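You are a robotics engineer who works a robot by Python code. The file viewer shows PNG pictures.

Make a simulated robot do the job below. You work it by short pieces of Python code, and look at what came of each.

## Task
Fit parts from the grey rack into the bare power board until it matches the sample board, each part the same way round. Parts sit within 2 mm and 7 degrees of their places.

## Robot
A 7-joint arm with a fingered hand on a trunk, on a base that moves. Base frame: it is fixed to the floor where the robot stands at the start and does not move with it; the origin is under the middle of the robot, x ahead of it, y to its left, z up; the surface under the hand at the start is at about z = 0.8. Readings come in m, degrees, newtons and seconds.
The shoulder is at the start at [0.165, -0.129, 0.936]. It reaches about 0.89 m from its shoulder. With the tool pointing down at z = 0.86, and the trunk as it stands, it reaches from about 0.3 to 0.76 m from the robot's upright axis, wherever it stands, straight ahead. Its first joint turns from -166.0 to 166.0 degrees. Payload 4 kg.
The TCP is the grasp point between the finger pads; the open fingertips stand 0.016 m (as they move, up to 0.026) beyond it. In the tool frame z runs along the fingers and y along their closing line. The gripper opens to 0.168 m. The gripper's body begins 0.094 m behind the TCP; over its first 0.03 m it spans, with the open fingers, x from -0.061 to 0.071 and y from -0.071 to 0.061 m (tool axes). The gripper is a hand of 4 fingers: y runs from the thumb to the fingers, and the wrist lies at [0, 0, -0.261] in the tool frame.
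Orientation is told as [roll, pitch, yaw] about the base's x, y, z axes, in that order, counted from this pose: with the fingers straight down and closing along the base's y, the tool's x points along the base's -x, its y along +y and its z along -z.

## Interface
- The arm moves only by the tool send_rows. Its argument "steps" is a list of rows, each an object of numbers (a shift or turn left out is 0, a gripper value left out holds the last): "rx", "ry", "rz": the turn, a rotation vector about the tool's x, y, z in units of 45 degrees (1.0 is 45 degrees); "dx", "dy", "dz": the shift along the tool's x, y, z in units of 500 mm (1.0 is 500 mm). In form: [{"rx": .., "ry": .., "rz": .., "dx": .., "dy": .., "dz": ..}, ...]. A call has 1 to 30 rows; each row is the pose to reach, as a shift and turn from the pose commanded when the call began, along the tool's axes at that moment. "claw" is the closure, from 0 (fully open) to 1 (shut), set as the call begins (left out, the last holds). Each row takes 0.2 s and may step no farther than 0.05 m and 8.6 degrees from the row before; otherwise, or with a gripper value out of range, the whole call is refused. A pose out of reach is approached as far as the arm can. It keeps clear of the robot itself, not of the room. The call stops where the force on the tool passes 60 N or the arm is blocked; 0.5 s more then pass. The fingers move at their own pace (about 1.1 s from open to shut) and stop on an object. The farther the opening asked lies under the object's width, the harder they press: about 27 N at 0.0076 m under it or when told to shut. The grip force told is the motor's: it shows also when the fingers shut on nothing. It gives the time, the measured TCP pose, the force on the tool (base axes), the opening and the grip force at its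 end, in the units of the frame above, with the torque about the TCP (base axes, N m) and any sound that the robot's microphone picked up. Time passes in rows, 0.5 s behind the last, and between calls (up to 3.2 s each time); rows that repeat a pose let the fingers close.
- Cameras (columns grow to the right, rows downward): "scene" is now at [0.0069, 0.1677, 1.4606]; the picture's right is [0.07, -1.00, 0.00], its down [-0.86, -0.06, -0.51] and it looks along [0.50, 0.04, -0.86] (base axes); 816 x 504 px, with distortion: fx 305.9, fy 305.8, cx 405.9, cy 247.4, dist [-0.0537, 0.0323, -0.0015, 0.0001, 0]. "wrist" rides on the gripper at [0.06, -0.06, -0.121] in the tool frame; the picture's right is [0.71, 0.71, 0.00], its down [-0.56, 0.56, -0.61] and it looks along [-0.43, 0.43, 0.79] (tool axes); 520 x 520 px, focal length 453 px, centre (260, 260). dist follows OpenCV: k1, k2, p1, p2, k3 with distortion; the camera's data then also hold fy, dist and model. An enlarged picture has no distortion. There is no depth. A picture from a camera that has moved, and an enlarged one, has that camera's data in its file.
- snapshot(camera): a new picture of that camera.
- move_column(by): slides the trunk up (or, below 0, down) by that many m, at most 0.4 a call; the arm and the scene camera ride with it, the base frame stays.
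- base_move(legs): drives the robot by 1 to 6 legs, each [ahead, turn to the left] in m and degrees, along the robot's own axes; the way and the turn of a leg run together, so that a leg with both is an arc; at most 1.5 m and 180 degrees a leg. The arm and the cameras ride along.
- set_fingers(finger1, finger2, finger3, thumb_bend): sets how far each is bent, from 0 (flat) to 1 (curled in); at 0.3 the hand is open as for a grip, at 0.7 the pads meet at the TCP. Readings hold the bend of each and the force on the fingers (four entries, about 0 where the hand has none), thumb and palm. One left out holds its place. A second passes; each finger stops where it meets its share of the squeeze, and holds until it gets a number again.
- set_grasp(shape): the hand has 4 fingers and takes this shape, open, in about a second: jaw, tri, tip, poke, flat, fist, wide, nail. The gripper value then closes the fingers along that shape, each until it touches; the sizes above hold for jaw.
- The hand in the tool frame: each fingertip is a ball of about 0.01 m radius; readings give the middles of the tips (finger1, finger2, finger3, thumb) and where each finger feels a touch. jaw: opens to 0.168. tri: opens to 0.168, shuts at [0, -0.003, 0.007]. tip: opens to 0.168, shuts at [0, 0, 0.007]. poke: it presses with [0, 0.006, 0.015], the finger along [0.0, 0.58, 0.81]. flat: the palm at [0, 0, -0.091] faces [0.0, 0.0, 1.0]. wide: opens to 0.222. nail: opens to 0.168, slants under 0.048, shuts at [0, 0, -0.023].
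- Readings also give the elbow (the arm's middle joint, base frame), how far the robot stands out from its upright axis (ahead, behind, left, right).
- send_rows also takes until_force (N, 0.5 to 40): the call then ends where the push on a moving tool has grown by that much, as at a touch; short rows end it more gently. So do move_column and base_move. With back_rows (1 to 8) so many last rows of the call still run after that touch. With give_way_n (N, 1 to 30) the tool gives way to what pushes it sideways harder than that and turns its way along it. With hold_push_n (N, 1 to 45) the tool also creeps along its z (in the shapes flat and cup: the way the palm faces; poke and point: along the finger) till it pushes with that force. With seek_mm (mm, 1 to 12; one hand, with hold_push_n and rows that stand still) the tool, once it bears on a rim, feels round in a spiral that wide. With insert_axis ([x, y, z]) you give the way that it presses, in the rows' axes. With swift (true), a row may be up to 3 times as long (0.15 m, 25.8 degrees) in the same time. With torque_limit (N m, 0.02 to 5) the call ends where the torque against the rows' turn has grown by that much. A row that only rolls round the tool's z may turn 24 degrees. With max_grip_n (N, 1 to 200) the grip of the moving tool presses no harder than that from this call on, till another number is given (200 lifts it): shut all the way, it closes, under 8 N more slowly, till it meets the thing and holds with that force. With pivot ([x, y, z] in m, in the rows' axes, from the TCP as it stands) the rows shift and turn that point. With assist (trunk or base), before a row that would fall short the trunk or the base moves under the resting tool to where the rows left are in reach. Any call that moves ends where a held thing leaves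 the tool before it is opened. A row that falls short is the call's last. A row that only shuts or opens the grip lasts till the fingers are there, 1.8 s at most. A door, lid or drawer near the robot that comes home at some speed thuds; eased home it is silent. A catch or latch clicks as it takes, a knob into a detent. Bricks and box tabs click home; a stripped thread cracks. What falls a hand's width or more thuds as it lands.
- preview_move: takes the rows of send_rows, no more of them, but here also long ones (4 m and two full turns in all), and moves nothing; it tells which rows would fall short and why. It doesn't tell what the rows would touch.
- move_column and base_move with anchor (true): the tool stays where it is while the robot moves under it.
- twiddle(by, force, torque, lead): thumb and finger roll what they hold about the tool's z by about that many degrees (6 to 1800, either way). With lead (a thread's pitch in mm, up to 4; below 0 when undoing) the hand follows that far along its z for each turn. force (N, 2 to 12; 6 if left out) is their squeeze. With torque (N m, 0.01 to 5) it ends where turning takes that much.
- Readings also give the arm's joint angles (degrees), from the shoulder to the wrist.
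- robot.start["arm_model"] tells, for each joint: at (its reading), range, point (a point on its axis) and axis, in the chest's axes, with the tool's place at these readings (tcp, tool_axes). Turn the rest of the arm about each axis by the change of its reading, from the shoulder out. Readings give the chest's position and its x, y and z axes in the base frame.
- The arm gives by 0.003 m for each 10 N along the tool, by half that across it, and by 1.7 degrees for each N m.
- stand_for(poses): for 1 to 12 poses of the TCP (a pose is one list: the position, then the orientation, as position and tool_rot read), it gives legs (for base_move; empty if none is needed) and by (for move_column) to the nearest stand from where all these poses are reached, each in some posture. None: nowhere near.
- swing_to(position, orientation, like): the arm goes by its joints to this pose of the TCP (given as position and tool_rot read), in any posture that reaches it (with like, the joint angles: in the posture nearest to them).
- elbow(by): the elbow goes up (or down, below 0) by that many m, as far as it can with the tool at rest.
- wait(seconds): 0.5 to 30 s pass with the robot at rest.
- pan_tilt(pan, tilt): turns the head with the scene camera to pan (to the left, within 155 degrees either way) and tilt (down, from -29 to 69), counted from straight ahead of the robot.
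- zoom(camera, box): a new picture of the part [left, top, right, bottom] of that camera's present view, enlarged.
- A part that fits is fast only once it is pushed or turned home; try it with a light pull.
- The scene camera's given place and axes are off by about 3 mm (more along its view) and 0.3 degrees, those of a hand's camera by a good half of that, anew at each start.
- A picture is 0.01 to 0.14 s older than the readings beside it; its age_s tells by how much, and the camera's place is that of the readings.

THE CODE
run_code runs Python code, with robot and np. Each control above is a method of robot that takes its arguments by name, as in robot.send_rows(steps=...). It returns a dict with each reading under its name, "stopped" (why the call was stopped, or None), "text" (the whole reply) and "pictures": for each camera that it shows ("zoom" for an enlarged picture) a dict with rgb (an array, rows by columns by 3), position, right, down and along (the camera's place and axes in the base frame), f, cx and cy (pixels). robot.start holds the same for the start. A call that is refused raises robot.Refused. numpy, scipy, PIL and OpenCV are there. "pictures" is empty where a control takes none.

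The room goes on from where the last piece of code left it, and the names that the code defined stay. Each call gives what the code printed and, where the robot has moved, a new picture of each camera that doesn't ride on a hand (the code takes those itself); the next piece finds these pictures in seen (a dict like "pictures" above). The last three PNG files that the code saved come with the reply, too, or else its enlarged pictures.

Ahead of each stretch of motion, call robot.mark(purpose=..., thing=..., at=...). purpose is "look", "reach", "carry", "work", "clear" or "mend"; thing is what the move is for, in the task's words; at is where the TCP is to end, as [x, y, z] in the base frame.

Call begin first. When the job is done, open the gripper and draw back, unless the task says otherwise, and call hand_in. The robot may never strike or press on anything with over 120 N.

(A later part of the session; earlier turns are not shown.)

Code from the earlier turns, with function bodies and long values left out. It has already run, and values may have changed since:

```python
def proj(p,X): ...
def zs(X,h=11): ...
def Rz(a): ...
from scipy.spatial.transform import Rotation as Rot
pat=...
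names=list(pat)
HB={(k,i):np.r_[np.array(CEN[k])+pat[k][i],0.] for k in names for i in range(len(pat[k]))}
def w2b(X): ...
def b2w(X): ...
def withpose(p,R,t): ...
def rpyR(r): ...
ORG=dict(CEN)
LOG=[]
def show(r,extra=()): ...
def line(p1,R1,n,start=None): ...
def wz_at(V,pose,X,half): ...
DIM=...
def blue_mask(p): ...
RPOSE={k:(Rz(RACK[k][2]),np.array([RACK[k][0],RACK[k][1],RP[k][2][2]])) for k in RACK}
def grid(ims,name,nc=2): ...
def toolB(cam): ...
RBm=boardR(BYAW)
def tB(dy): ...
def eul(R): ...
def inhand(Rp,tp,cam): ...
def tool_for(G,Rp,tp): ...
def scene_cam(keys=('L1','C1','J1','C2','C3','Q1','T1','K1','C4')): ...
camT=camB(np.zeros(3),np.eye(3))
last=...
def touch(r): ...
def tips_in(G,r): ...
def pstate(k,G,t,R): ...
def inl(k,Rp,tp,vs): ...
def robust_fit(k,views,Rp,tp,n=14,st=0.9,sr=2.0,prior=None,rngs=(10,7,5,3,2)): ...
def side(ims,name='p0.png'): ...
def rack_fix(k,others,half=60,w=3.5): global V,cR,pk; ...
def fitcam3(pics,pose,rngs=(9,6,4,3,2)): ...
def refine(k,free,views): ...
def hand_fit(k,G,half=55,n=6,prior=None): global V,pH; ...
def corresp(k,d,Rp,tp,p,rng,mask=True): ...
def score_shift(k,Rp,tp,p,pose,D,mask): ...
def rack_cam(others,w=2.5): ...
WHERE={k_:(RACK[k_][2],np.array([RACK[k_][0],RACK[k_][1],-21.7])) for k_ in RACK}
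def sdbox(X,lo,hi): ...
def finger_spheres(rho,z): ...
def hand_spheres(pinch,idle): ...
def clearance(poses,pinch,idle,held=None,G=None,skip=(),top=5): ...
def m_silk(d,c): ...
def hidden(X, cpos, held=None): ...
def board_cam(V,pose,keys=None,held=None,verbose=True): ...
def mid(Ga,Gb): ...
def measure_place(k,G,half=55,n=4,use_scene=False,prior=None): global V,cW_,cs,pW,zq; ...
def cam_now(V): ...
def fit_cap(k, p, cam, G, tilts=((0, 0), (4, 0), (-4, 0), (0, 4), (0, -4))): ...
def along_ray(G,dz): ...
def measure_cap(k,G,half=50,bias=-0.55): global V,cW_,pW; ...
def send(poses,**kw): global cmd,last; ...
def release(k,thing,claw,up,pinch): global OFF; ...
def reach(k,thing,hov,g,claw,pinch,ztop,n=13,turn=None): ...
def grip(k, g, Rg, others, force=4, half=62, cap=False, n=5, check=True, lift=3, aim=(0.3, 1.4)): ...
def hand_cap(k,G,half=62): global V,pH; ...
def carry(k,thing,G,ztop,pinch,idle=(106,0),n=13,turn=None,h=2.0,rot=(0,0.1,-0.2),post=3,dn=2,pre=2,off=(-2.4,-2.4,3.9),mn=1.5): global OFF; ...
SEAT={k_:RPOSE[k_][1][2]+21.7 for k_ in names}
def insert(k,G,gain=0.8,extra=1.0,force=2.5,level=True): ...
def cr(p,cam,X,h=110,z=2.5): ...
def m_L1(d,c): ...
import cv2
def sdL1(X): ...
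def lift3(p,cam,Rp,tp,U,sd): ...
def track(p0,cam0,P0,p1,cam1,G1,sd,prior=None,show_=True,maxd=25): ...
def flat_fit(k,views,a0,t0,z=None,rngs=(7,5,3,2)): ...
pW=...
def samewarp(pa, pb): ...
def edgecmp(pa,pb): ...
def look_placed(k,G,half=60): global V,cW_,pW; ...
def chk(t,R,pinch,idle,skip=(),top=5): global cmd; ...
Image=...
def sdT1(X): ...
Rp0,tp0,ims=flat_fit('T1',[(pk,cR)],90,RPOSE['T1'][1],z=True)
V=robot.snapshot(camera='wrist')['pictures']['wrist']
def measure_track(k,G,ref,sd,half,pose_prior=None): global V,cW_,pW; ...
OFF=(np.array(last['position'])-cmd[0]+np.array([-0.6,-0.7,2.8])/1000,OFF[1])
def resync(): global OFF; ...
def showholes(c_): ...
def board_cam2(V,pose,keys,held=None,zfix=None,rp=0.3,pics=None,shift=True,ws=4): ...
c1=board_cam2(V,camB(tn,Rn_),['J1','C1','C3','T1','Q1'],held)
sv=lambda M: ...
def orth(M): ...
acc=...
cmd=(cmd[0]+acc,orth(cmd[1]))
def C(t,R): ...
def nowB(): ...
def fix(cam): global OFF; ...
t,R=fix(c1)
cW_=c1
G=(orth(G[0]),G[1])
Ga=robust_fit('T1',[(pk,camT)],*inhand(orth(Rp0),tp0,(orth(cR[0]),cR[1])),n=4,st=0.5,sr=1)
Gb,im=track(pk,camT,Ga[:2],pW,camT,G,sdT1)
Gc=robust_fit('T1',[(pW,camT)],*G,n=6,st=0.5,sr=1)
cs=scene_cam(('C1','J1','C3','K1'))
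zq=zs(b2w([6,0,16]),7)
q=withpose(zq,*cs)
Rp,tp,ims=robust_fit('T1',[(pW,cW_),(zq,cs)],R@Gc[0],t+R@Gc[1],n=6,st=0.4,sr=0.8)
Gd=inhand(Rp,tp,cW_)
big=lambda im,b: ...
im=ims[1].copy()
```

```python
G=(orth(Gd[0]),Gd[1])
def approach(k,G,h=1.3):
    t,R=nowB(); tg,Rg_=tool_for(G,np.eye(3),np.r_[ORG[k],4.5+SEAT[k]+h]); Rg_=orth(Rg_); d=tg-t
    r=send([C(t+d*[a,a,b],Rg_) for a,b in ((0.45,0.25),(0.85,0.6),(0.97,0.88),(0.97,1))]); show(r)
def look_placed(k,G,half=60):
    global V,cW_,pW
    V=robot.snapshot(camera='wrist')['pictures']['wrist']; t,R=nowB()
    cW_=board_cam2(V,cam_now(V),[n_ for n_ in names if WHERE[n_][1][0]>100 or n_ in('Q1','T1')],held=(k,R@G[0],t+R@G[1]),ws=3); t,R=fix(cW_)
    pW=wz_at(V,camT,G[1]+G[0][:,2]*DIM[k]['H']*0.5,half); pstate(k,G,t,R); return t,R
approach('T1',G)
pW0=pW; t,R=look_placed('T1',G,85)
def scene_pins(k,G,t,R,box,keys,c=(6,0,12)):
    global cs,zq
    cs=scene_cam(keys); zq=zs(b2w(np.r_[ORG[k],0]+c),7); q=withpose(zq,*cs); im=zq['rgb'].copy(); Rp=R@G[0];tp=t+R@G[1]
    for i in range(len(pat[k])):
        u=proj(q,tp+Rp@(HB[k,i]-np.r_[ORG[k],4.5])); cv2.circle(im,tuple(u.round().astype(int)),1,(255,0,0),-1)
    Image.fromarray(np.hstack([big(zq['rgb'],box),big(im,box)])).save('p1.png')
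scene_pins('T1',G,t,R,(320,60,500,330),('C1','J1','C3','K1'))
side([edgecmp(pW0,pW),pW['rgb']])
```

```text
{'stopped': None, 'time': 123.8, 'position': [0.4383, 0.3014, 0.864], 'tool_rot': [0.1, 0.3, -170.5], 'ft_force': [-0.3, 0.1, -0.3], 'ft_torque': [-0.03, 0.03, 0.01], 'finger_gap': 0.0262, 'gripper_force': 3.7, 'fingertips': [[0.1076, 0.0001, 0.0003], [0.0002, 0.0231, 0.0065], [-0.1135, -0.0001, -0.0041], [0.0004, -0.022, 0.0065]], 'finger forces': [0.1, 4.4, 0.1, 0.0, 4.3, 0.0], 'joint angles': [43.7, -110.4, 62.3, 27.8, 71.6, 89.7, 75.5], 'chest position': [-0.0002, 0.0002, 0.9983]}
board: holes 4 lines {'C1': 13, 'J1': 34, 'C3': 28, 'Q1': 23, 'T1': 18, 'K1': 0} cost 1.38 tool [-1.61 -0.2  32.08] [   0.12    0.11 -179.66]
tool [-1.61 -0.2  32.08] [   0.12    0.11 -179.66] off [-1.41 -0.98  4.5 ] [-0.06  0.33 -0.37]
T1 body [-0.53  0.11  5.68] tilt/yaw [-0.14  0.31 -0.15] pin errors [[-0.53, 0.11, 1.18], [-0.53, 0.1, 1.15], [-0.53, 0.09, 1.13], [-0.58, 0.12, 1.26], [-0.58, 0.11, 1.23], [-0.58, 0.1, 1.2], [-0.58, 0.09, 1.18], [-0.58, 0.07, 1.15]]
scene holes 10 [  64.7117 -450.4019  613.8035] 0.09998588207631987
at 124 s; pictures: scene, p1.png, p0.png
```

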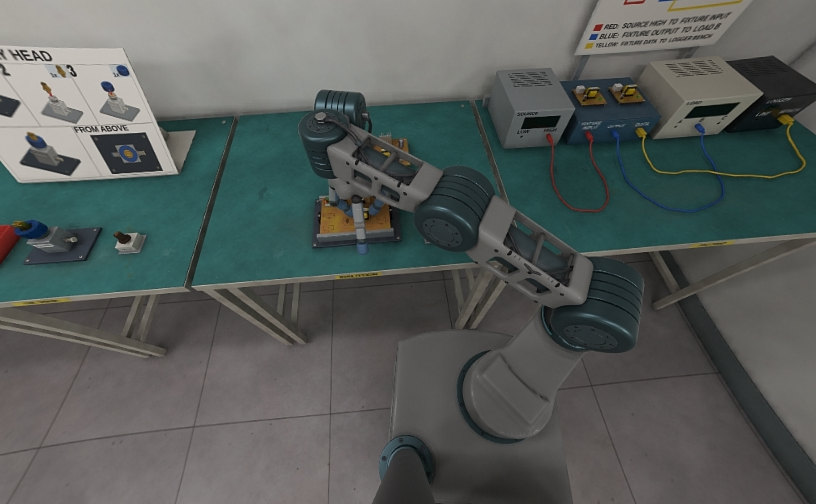

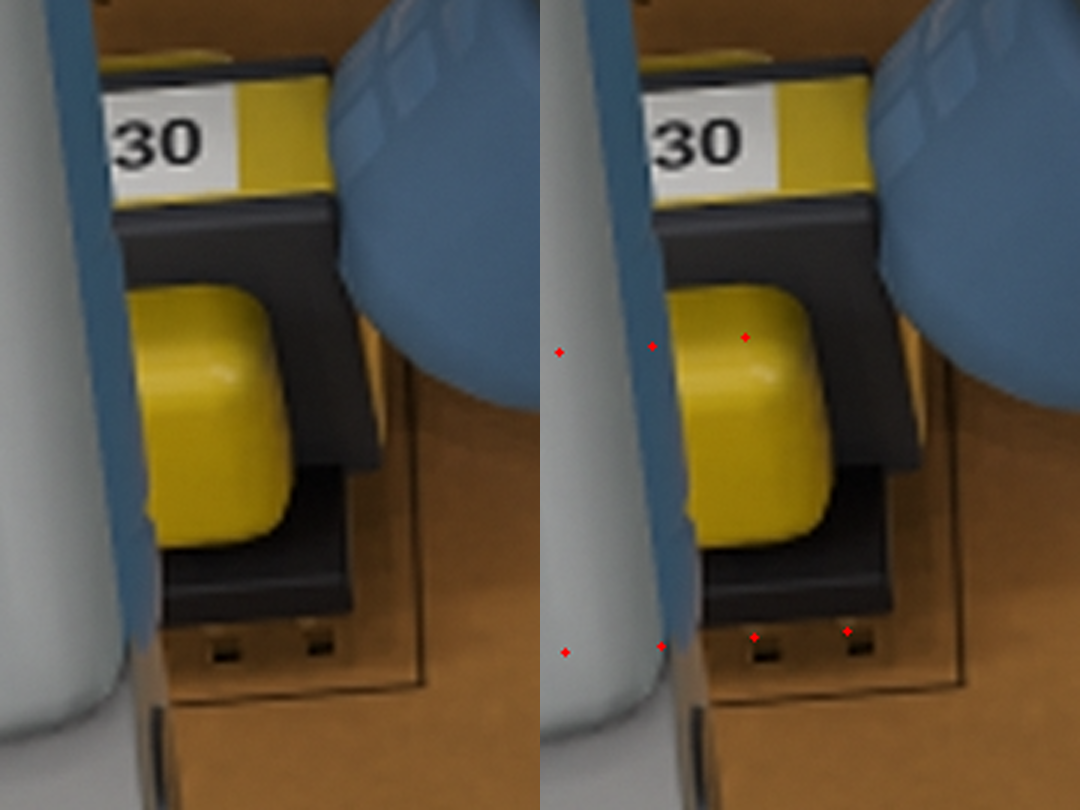

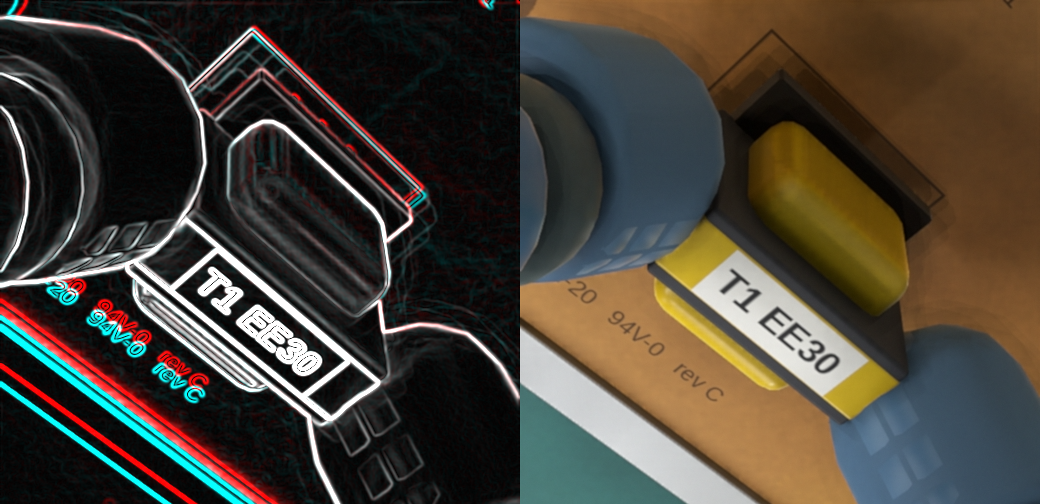

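```python
r=insert('T1',G,gain=0.9)
pW0=pW; t,R=look_placed('T1',G,85)
zq=zs(b2w([6,0,8]),7)
side([edgecmp(pW0,pW),pW['rgb'],zq['rgb']])
```

```text
{'stopped': None, 'time': 125.8, 'position': [0.4387, 0.3021, 0.8597], 'tool_rot': [0.4, 0.5, -170.2], 'ft_force': [0.2, -0.1, 1.9], 'ft_torque': [-0.01, 0.02, -0.01], 'finger_gap': 0.0253, 'gripper_force': 4.0, 'fingertips': [[0.1076, 0.0001, 0.0003], [0.0005, 0.0219, 0.0063], [-0.1134, 0.0009, -0.004], [-0.0001, -0.023, 0.0074]], 'finger forces': [0.1, 4.9, 0.0, 0.1, 4.5, 0.0], 'joint angles': [44.2, -111.0, 63.4, 26.8, 71.8, 89.3, 75.2], 'chest position': [-0.0003, 0.0, 0.9984]}
['touch: [-, [-0.0005, 0.0147, 0.0072], -, [0.0004, -0.015, 0.0067]]']
board: holes 5 lines {'C1': 15, 'J1': 30, 'C3': 26, 'Q1': 30, 'T1': 4, 'K1': 0} cost 1.71 tool [-1.62 -0.22 26.27] [   0.38    0.38 -179.45]
tool [-1.62 -0.22 26.27] [   0.38    0.38 -179.45] off [-1.31 -0.61  5.51] [ 0.02  0.21 -0.31]
T1 body [-0.43  0.23 -0.13] tilt/yaw [0.13 0.06 0.06] pin errors [[-0.44, 0.23, -4.6], [-0.44, 0.24, -4.61], [-0.44, 0.25, -4.61], [-0.42, 0.23, -4.64], [-0.42, 0.23, -4.65], [-0.42, 0.24, -4.65], [-0.42, 0.25, -4.66], [-0.42, 0.25, -4.66]]
at 126 s; pictures: scene, p0.png
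```

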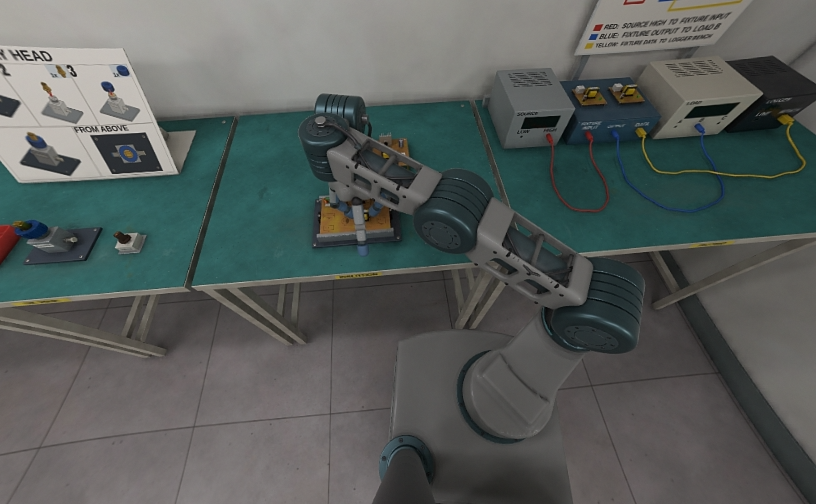

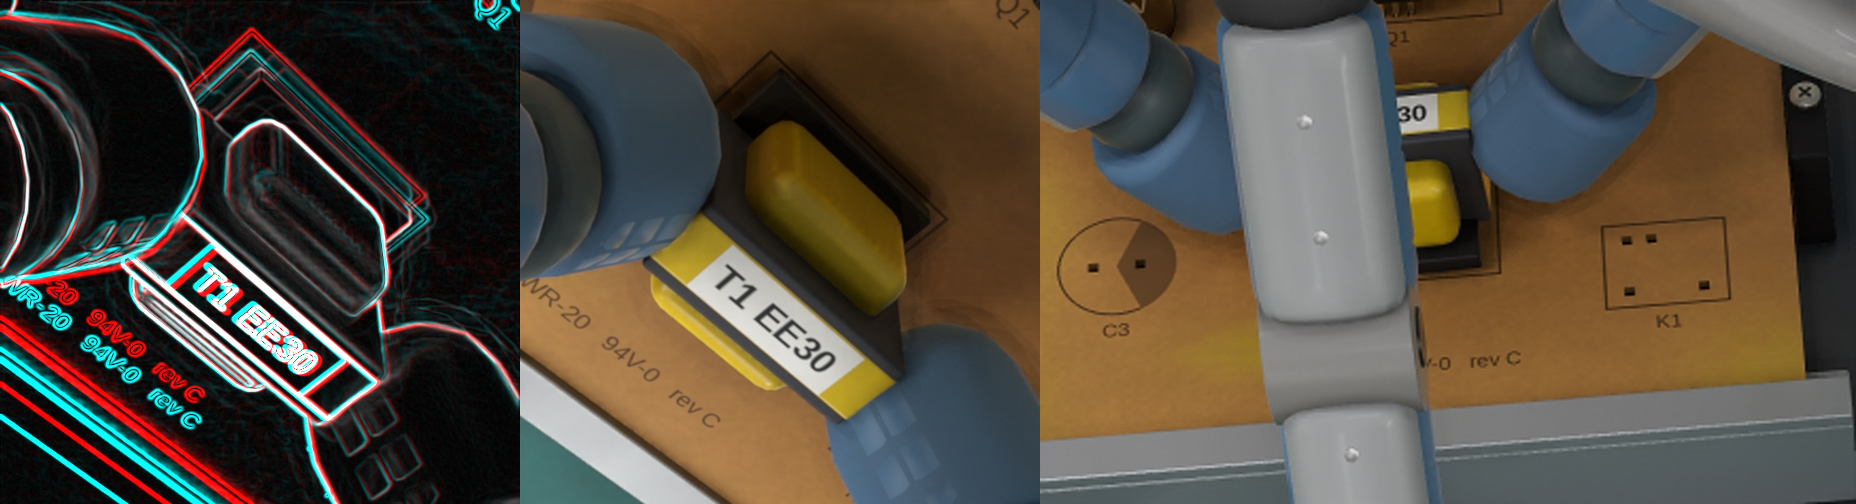

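```python
Gb,im=track(pW0,camT,G,pW,camT,G,sdT1); print('tracked',Gb[1].round(2),(Gb[1]-G[1]).round(2),tips_in(Gb,last)); pstate('T1',Gb,t,R)
cs=scene_cam(('C1','J1','C3','K1')); zq=zs(b2w([6,0,8]),7); blue_mask(zq); zq['mask'][:,:388]=True
Rp,tp,ims=robust_fit('T1',[(pW,cW_),(zq,cs)],R@Gb[0],t+R@Gb[1],n=5,st=0.3,sr=0.6); pstate('T1',inhand(Rp,tp,cW_),t,R)
Image.fromarray(np.hstack([big(zq['rgb'],(320,60,500,330)),big(ims[1],(320,60,500,330))])).save('p1.png'); side([im,ims[0]])
```

```text
n 30 median err 0.08
tracked [ 0.07  1.41 26.59] [-0.19  0.39  0.18] [array([21.1,  0.4, 19.7]), array([-23.9,  -0.4,  19.9])]
T1 body [-0.04  0.05 -0.3 ] tilt/yaw [ 0.05 -2.01  0.21] pin errors [[0.09, 0.03, -4.97], [0.08, 0.05, -4.79], [0.08, 0.07, -4.62], [0.17, 0.02, -5.16], [0.16, 0.03, -4.99], [0.16, 0.05, -4.81], [0.16, 0.07, -4.63], [0.15, 0.09, -4.46]]
scene holes 10 [  64.7648 -450.4277  614.0934] 0.10938587497816146
scores [92, 92, 90, 90, 80]
T1 body [-0.73  0.38  0.18] tilt/yaw [ 0.28 -1.   -0.18] pin errors [[-0.62, 0.41, -4.36], [-0.62, 0.4, -4.27], [-0.62, 0.38, -4.19], [-0.68, 0.43, -4.55], [-0.68, 0.41, -4.46], [-0.68, 0.4, -4.37], [-0.68, 0.38, -4.28], [-0.68, 0.37, -4.2]]
at 126 s; pictures: p1.png, p0.png
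```

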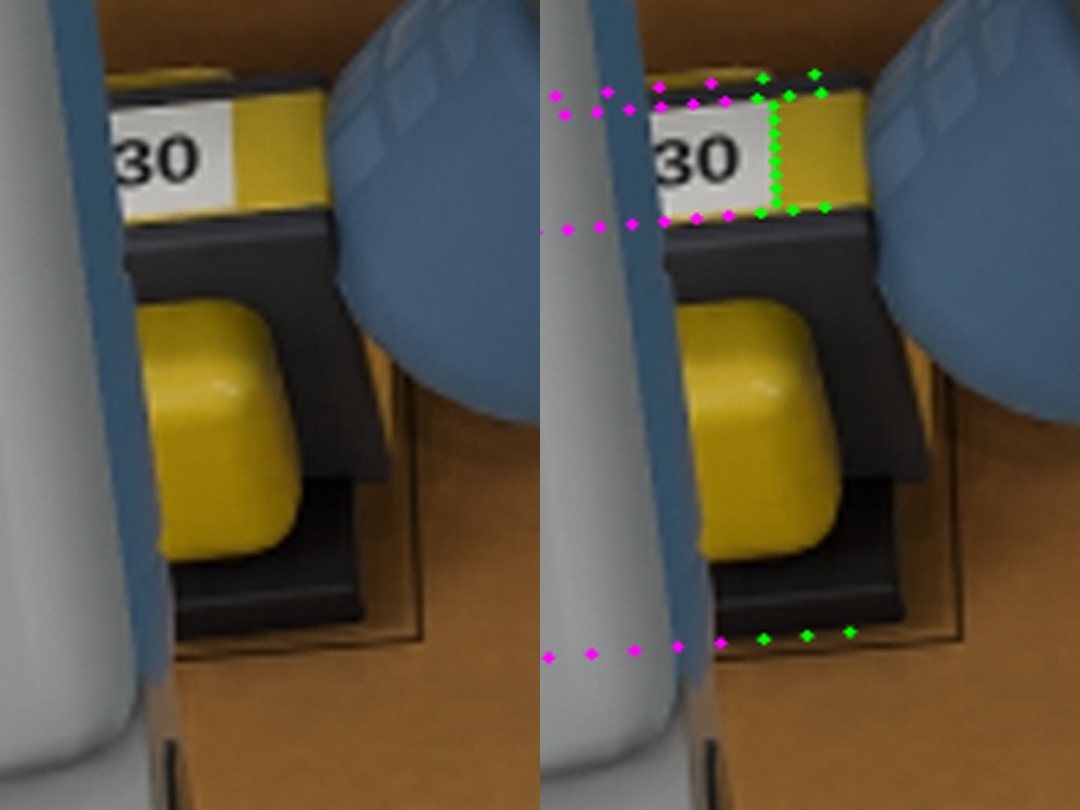

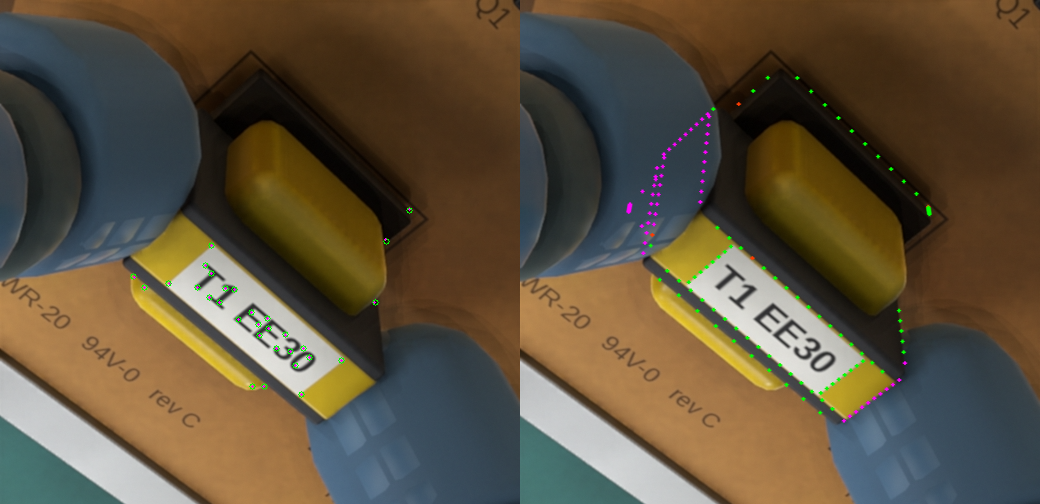

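```python
WHERE['T1']=(0,np.r_[ORG['T1'],0.])
for bh in (11,12):
    print('ball',bh)
    gK=np.array([228,-42-1.4,-21.7+bh+7]); chk(gK,tB(-90),20.5,(124,-12)); chk(gK,tB(-90),15,(106,0.5),skip=('K1',))
    pK=np.array([42,-14+1.4,bh+7.]); chk(pK,tB(90),15,(106,0.5)); chk(pK,tB(90),19.5,(124,-12))
```

```text
ball 11
clearance [(('f2', 'foam'), (1.0, 0)), (('th', 'foam'), (1.0, 0)), (('f2', 'K1'), (1.4, 0)), (('th', 'K1'), (4.2, 0)), (('f2', 'table'), (11.0, 0))]
clearance [(('f2', 'foam'), (1.0, 0)), (('th', 'foam'), (1.0, 0)), (('f2', 'table'), (11.0, 0)), (('th', 'table'), (11.0, 0)), (('f1', 'table'), (17.5, 0))]
clearance [(('f2', 'board'), (1.0, 0)), (('th', 'board'), (1.0, 0)), (('f2', 'railN'), (4.3, 0)), (('f3', 'board'), (7.5, 0)), (('th', 'C4'), (11.5, 0))]
clearance [(('f2', 'railN'), (0.9, 0)), (('f2', 'board'), (1.0, 0)), (('th', 'board'), (1.0, 0)), (('th', 'C4'), (6.9, 0)), (('th', 'clampR'), (13.8, 0))]
ball 12
clearance [(('f2', 'K1'), (1.4, 0)), (('f2', 'foam'), (2.0, 0)), (('th', 'foam'), (2.0, 0)), (('th', 'K1'), (4.2, 0)), (('f2', 'table'), (12.0, 0))]
clearance [(('f2', 'foam'), (2.0, 0)), (('th', 'foam'), (2.0, 0)), (('f2', 'table'), (12.0, 0)), (('th', 'table'), (12.0, 0)), (('f1', 'table'), (18.5, 0))]
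clearance [(('f2', 'board'), (2.0, 0)), (('th', 'board'), (2.0, 0)), (('f2', 'railN'), (4.9, 0)), (('f3', 'board'), (8.5, 0)), (('th', 'C4'), (11.6, 0))]
clearance [(('f2', 'railN'), (1.7, 0)), (('f2', 'board'), (2.0, 0)), (('th', 'board'), (2.0, 0)), (('th', 'C4'), (7.0, 0)), (('th', 'clampR'), (14.2, 0))]
at 126 s; pictures: none, as the robot has not moved
```

```python
release('T1','transformer T1',0.774,24,28)
OFF=(np.array([-1.7,-2.6,3.8])/1000,OFF[1])
k='K1'; Rg=tB(-90); g=np.array([228,-42,-21.7+12+7])
if reach(k,'relay K1',(g+[0,0,25],Rg),g,0.86,20.7,56,n=13):
    t,R=rack_fix(k,['C3','J1','C1'],half=60)
    zq=zs(b2w([-22,15,10]),50); Image.fromarray(zq['rgb']).save('p1.png')
```

```text
[]
released [0.2, 0.5, 0.2] 0.0364 None
clearance [(('th', 'T1'), (7.2, 0)), (('f2', 'T1'), (8.5, 0)), (('f2', 'K1'), (14.9, 14)), (('th', 'K1'), (14.9, 14)), (('f1', 'Q1'), (25.3, 6))]
{'stopped': None, 'time': 133.0, 'position': [0.4333, 0.0684, 0.8546], 'tool_rot': [0.1, 0.0, -80.6], 'ft_force': [0.4, 0.6, 0.2], 'ft_torque': [0.0, 0.01, -0.02], 'finger_gap': 0.023, 'gripper_force': 0.0, 'fingertips': [[0.1248, 0.0007, -0.0129], [0.0004, 0.0208, 0.0059], [-0.1241, 0.0001, -0.0119], [0.0007, -0.021, 0.0075]], 'finger forces': [0.0, 0.1, 0.1, 0.0, 0.0, 0.0], 'joint angles': [64.1, -100.2, 16.8, 105.6, 0.1, 57.5, 26.6], 'chest position': [0.0003, -0.0001, 0.9982]}
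shift [ 0.88  1.66 -2.4 ] e 0.3 ['K1', 'C3', 'J1', 'C1']
tool [227.16 -42.95  23.3 ] [  0.12  -0.42 -90.1 ] off [-2.78 -1.92  4.8 ] [-0.38  0.02 -0.41]
at 133 s; pictures: scene, p0.png, p1.png
```

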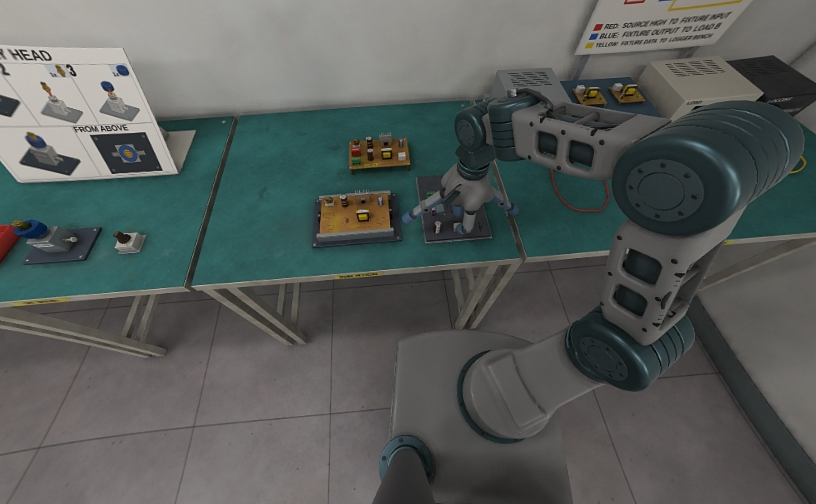

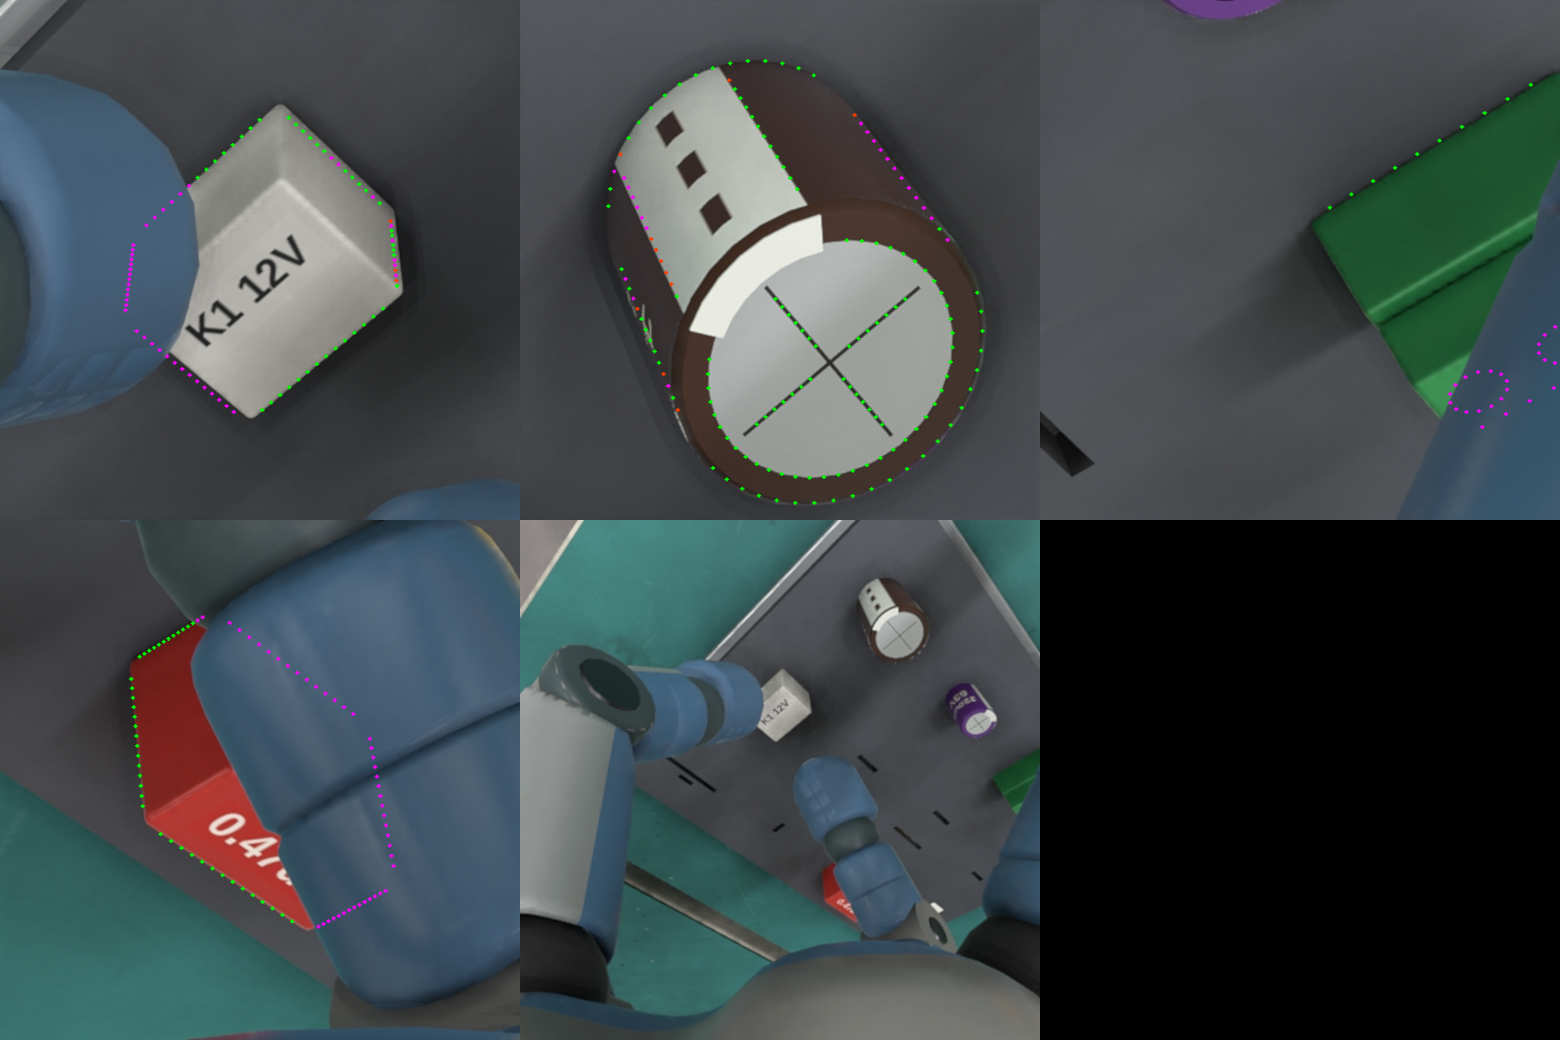

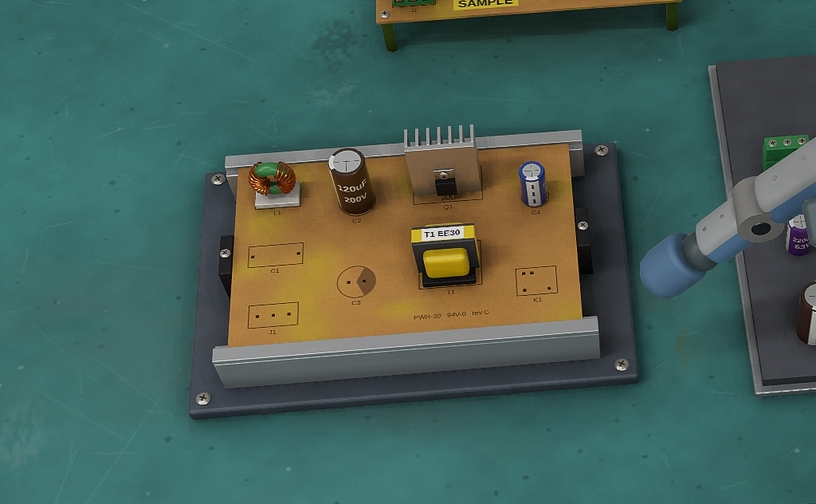

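```python
DIM['C3']=dict(DIM['C2'],s=180); RPOSE['C3']=(RPOSE['C3'][0],np.array([176,-42,-21.99])); SEAT['C3']=SEAT['C2']
t,R=rack_fix('K1',['C3','J1','C1'],half=60)
print(((np.array(last['position'])-cmd[0])*1000).round(1))
Rp0,tp0,ims=flat_fit('K1',[(pk,cR)],180,RPOSE['K1'][1],z=True); side(ims,'p1.png') if False else Image.fromarray(ims[0]).save('p1.png')
```

```text
shift [ 0.01 -0.06 -0.03] e 0.3 ['K1', 'C3', 'J1', 'C1']
tool [227.16 -42.92  23.34] [  0.1   -0.43 -90.1 ] off [-2.74 -1.91  4.84] [-0.39  0.05 -0.41]
[-1.8 -2.8  1.4]
K1 [227.5  -41.88 -21.44] 179.87 score 56.17253266791722
at 133 s; pictures: p0.png, p1.png
```

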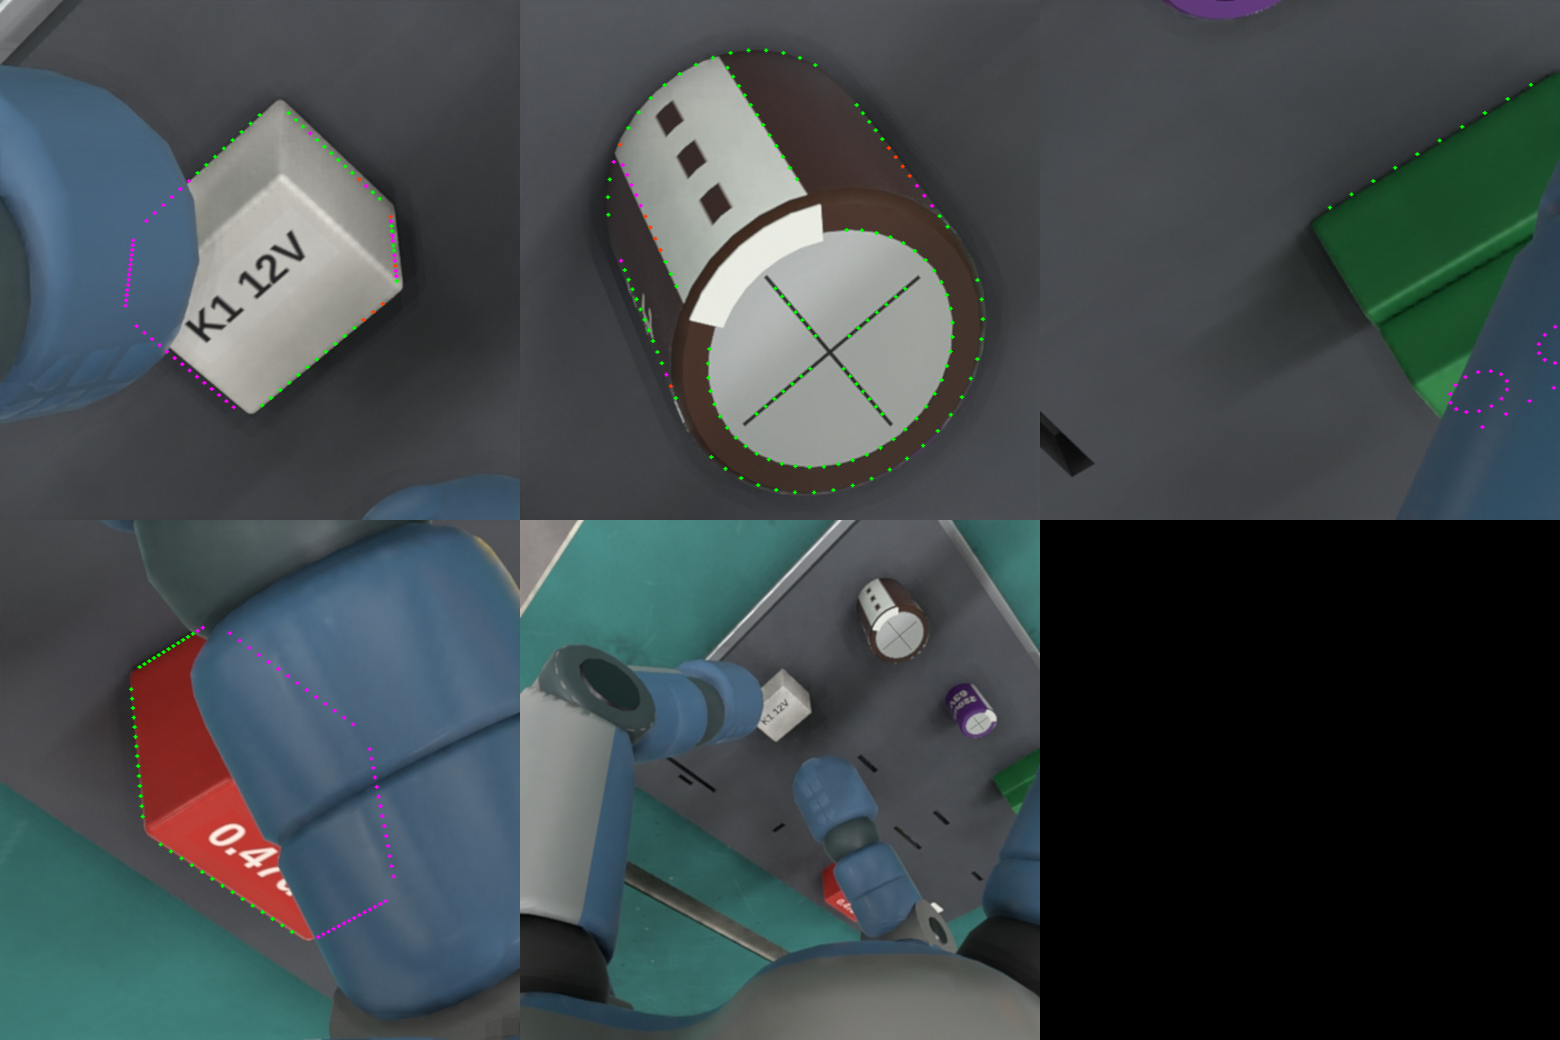

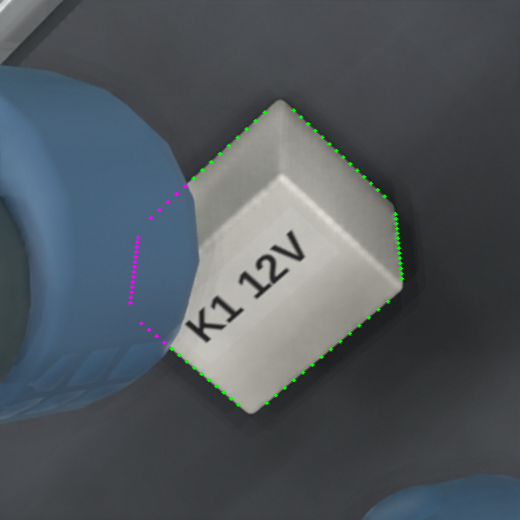

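```python
def grip(k,g,Rg,others,force=4,half=62,n=5,lift=4,aim=(0.3,1.4),hold=4):
    g=g-Rg@np.array([aim[0],aim[1],0.])
    r=send(line(*C(g,Rg),n)); print('down',r['ft_force'],r['stopped'])
    t,R=rack_fix(k,others,half=half,w=2); import shutil; shutil.copy('p0.png','p1.png')
    print('off by',(t-g).round(2))
    if np.linalg.norm((t-g)[:2])>1.8: print('too far off'); return None
    g2=np.r_[t[:2]+0.8*(g-t)[:2],t[2]]
    r=send([C(g2,R)]*hold+[C(g2+[0,0,d],R) for d in (lift/3,lift)],claw=1.0,max_grip_n=force); show(r,('bend',)); touch(r)
    return (R.T@RPOSE[k][0],R.T@(RPOSE[k][1]-g2))
RPOSE['K1']=(Rz(180),np.array([227.6,-41.9,RPOSE['K1'][1][2]]))
g=np.array([227.6,-41.9,-21.7+12+7])
G=grip('K1',g,Rg,['C3','J1','C1'],force=4,half=62,lift=4)
if G is not None: G=hand_fit('K1',G,half=62)
```

```text
down [0.3, 0.2, -0.3] None
shift [ 0.62 -0.51  0.06] e 0.33 ['K1', 'C3', 'C1']
tool [227.27 -42.92  -2.68] [  0.05   0.03 -90.19] off [-2.46 -1.23  4.86] [-0.35  0.   -0.6 ]
off by [-0.63  0.38  0.02]
{'stopped': None, 'time': 136.8, 'position': [0.4322, 0.068, 0.8323], 'tool_rot': [0.1, 0.4, -80.6], 'ft_force': [-0.1, 1.1, 0.5], 'ft_torque': [-0.01, -0.03, 0.0], 'finger_gap': 0.0116, 'gripper_force': 3.8, 'fingertips': [[0.1066, 0.0001, -0.0004], [0.0001, 0.0159, 0.0076], [-0.1135, 0.0004, -0.0032], [-0.0001, -0.0139, 0.0073]], 'finger forces': [0.0, 4.2, 0.0, 0.1, 4.3, 0.0], 'joint angles': [64.5, -100.0, 18.9, 107.5, -0.6, 53.3, 26.6], 'chest position': [0.0003, -0.0001, 0.9982], 'bend': [0.19, 0.67, 0.14, 0.68]}
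['touch: [-, [-0.0001, 0.0082, 0.0075], -, [-0.0004, -0.0067, 0.0064]]']
scores [44, 44, 44, 44, 44, 27]
in hand [ 0.24  1.1  17.82] [ 0.07 -0.21 -0.94] [ 1.29 -0.17  0.34] [array([ -0.1, -14.6,  10.6]), array([-0.4, 15.2, 10.2])]
at 137 s; pictures: scene, p1.png, p0.png
```

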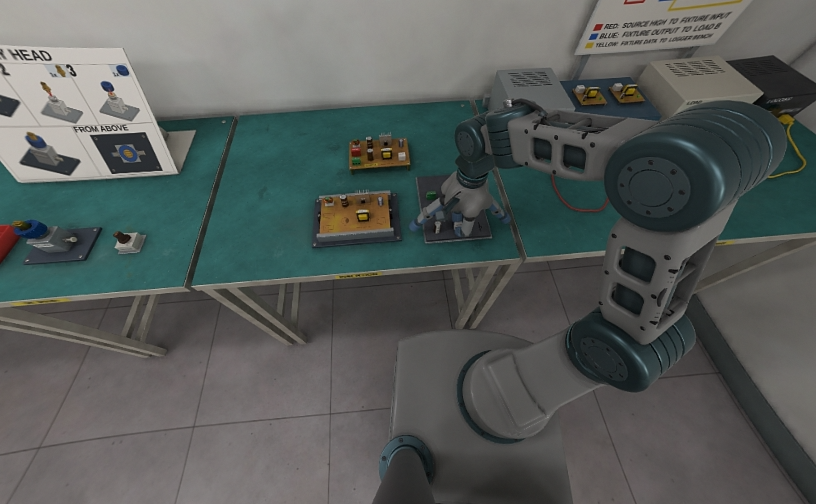

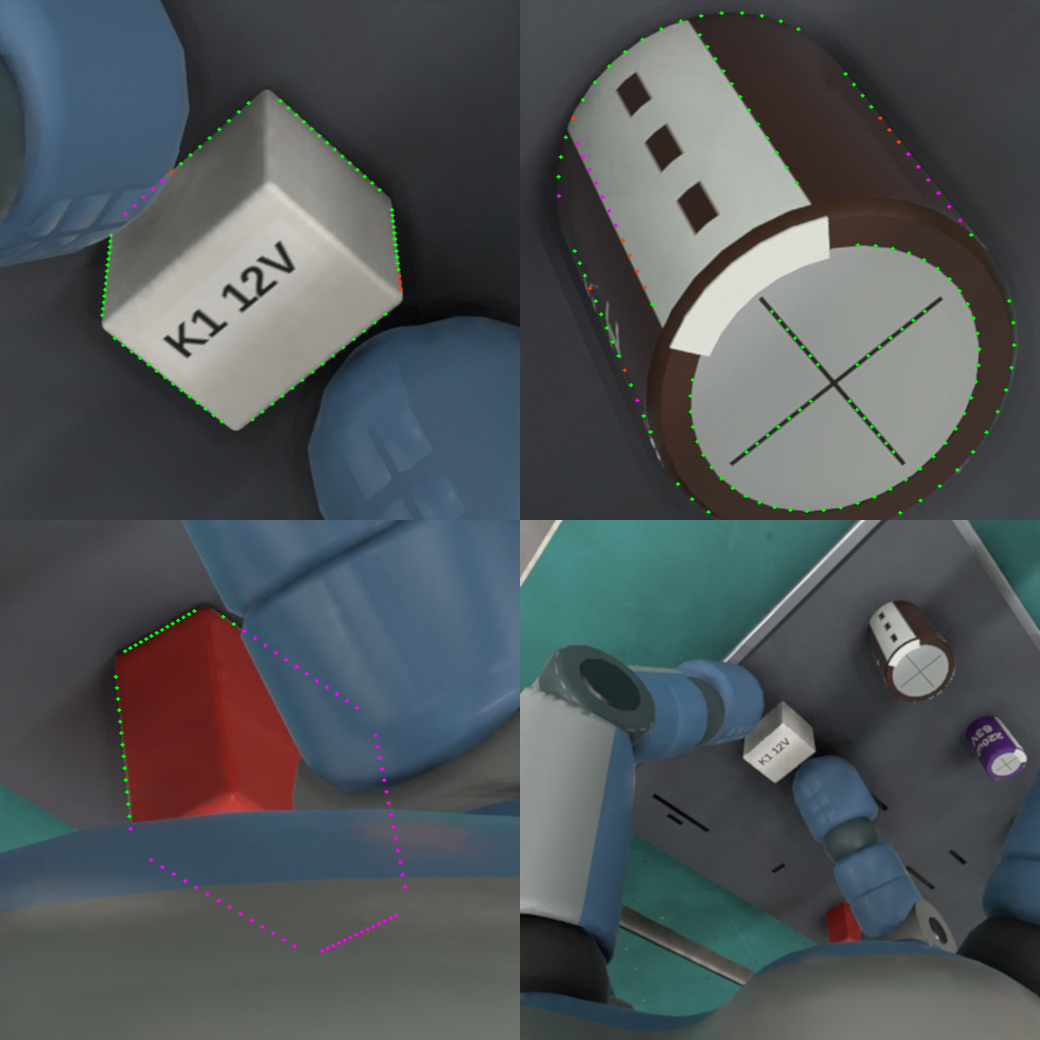

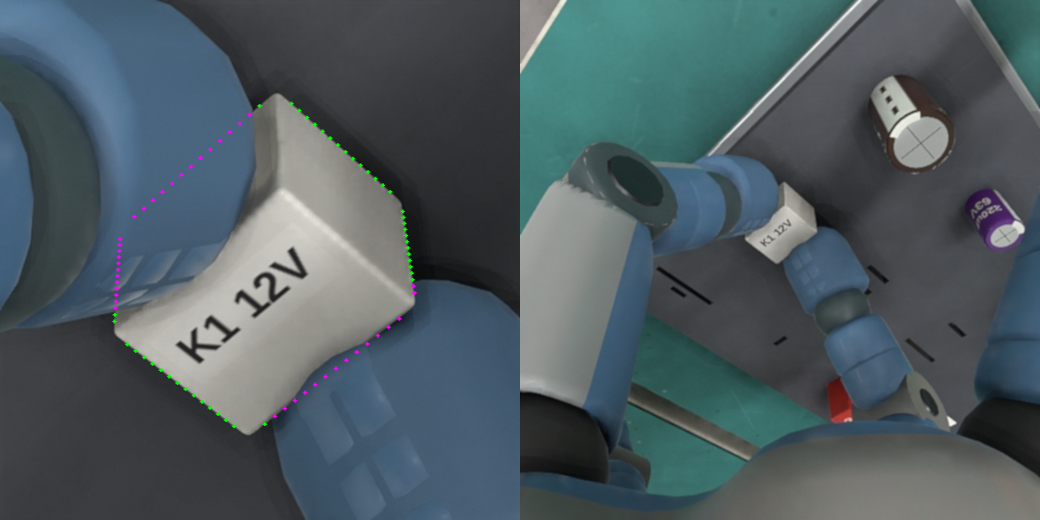

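```python
def sdbx(k):
    return lambda X: sdbox(X.reshape(-1,3),[-DIM[k]['a'],-DIM[k]['b'],0],[DIM[k]['a'],DIM[k]['b'],DIM[k]['H']]).reshape(X.shape[:-1])
Rp0,tp0,ims=flat_fit('K1',[(pk,cR)],180,RPOSE['K1'][1],z=True); print('before',inhand(Rp0,tp0,cR)[1].round(2))
Ga=robust_fit('K1',[(pk,camT)],*inhand(Rp0,tp0,cR),n=3,st=0.3,sr=1); print('mono before',Ga[1].round(2),np.degrees(Rot.from_matrix(Ga[0]@inhand(Rp0,tp0,cR)[0].T).as_rotvec()).round(2))
refK=(pk,cR,(Rp0,tp0))
G2,im=track(*refK,pH,camT,G,sdbx('K1'))
print(G2[1].round(2),(G2[1]-G[1]).round(2),np.degrees(Rot.from_matrix(G2[0]@G[0].T).as_rotvec()).round(2),tips_in(G2,last))
t,R=tool_for(G2,np.eye(3),np.r_[ORG['K1'],0]); print(t,eul(R))
side([ims[0],im])
```

```text
K1 [227.55 -41.87 -21.44] 179.69 score 59.31316404024382
before [-0.28  1.03 18.76]
scores [77, 77, 77]
mono before [-0.06  0.74 18.22] [ 0.24 -0.15  0.04]
n 25 median err 0.04
[ 0.04  1.33 18.3 ] [-0.19  0.23  0.48] [-0.14  0.17 -0.07] [array([  0.1, -14.3,  11. ]), array([-0.2, 15.5, 10.7])]
[ 41.9453 -12.2835  18.2678] [ 1.2123  0.0271 90.0791]
at 137 s; pictures: p0.png
```

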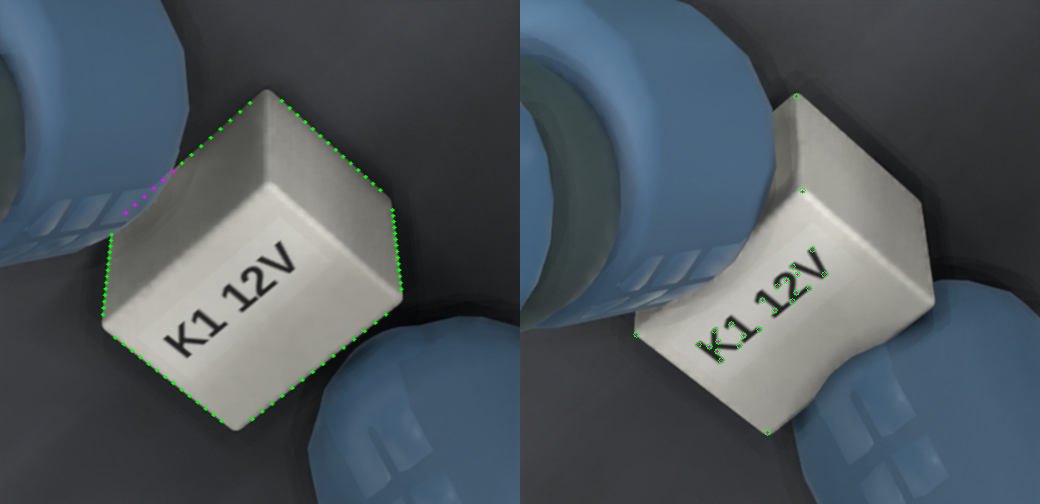

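```python
G=(orth(G2[0]),0.6*G2[1]+0.4*G[1])
ok=carry('K1','relay K1',G,54,15,idle=(106,0),n=24,turn=180,pre=2,post=3)
if ok:
    print(((np.array(last['position'])-cmd[0])*1000).round(1))
    t,R=look_placed('K1',G,62); grid(board_cam.ims,'p1.png',3)
    zq=zs(b2w([42,-14,8]),8)
    side([edgecmp(pH,pW),V['rgb'],zq['rgb']])
```

```text
clearance [(('f3', 'Q1'), (7.3, 18)), (('th', 'board'), (7.5, 28)), (('f2', 'board'), (8.2, 28)), (('f2', 'railN'), (9.3, 28)), (('th', 'C4'), (12.2, 28))]
{'stopped': None, 'time': 143.1, 'position': [0.433, 0.2582, 0.8575], 'tool_rot': [1.2, -0.2, 99.1], 'ft_force': [0.3, -1.3, 0.0], 'ft_torque': [-0.01, -0.03, 0.0], 'finger_gap': 0.0116, 'gripper_force': 4.2, 'fingertips': [[0.1066, 0.0001, -0.0004], [0.0004, 0.0159, 0.0064], [-0.114, -0.0004, -0.0041], [-0.0002, -0.015, 0.0068]], 'finger forces': [0.0, 4.5, 0.0, 0.0, 4.5, 0.0], 'joint angles': [39.4, -94.4, 31.6, 83.9, -2.4, 65.2, -131.9], 'chest position': [0.0004, 0.0002, 1.0038], 'bend': [0.19, 0.67, 0.13, 0.68]}
['touch: [-, [-0.0003, 0.0087, 0.0055], -, [0.0002, -0.0067, 0.0066]]']
[-2.5 -1.3  1.9]
board: holes 0 lines {'C1': 0, 'J1': 0, 'C3': 1, 'Q1': 4, 'T1': 2, 'K1': 11} cost 0.62 tool [45.03 -9.29 24.89] [ 1.53 -0.52 90.68]
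tool [45.03 -9.29 24.89] [ 1.53 -0.52 90.68] off [ 1.16 -5.03  3.95] [0.49 0.5  0.41]
K1 body [3.01 2.99 6.82] tilt/yaw [-0.32  0.55  0.6 ] pin errors [[2.92, 2.91, 2.35], [2.91, 2.95, 2.31], [3.02, 2.91, 2.41], [3.02, 3.03, 2.29]]
at 143 s; pictures: scene, p1.png, p0.png
```

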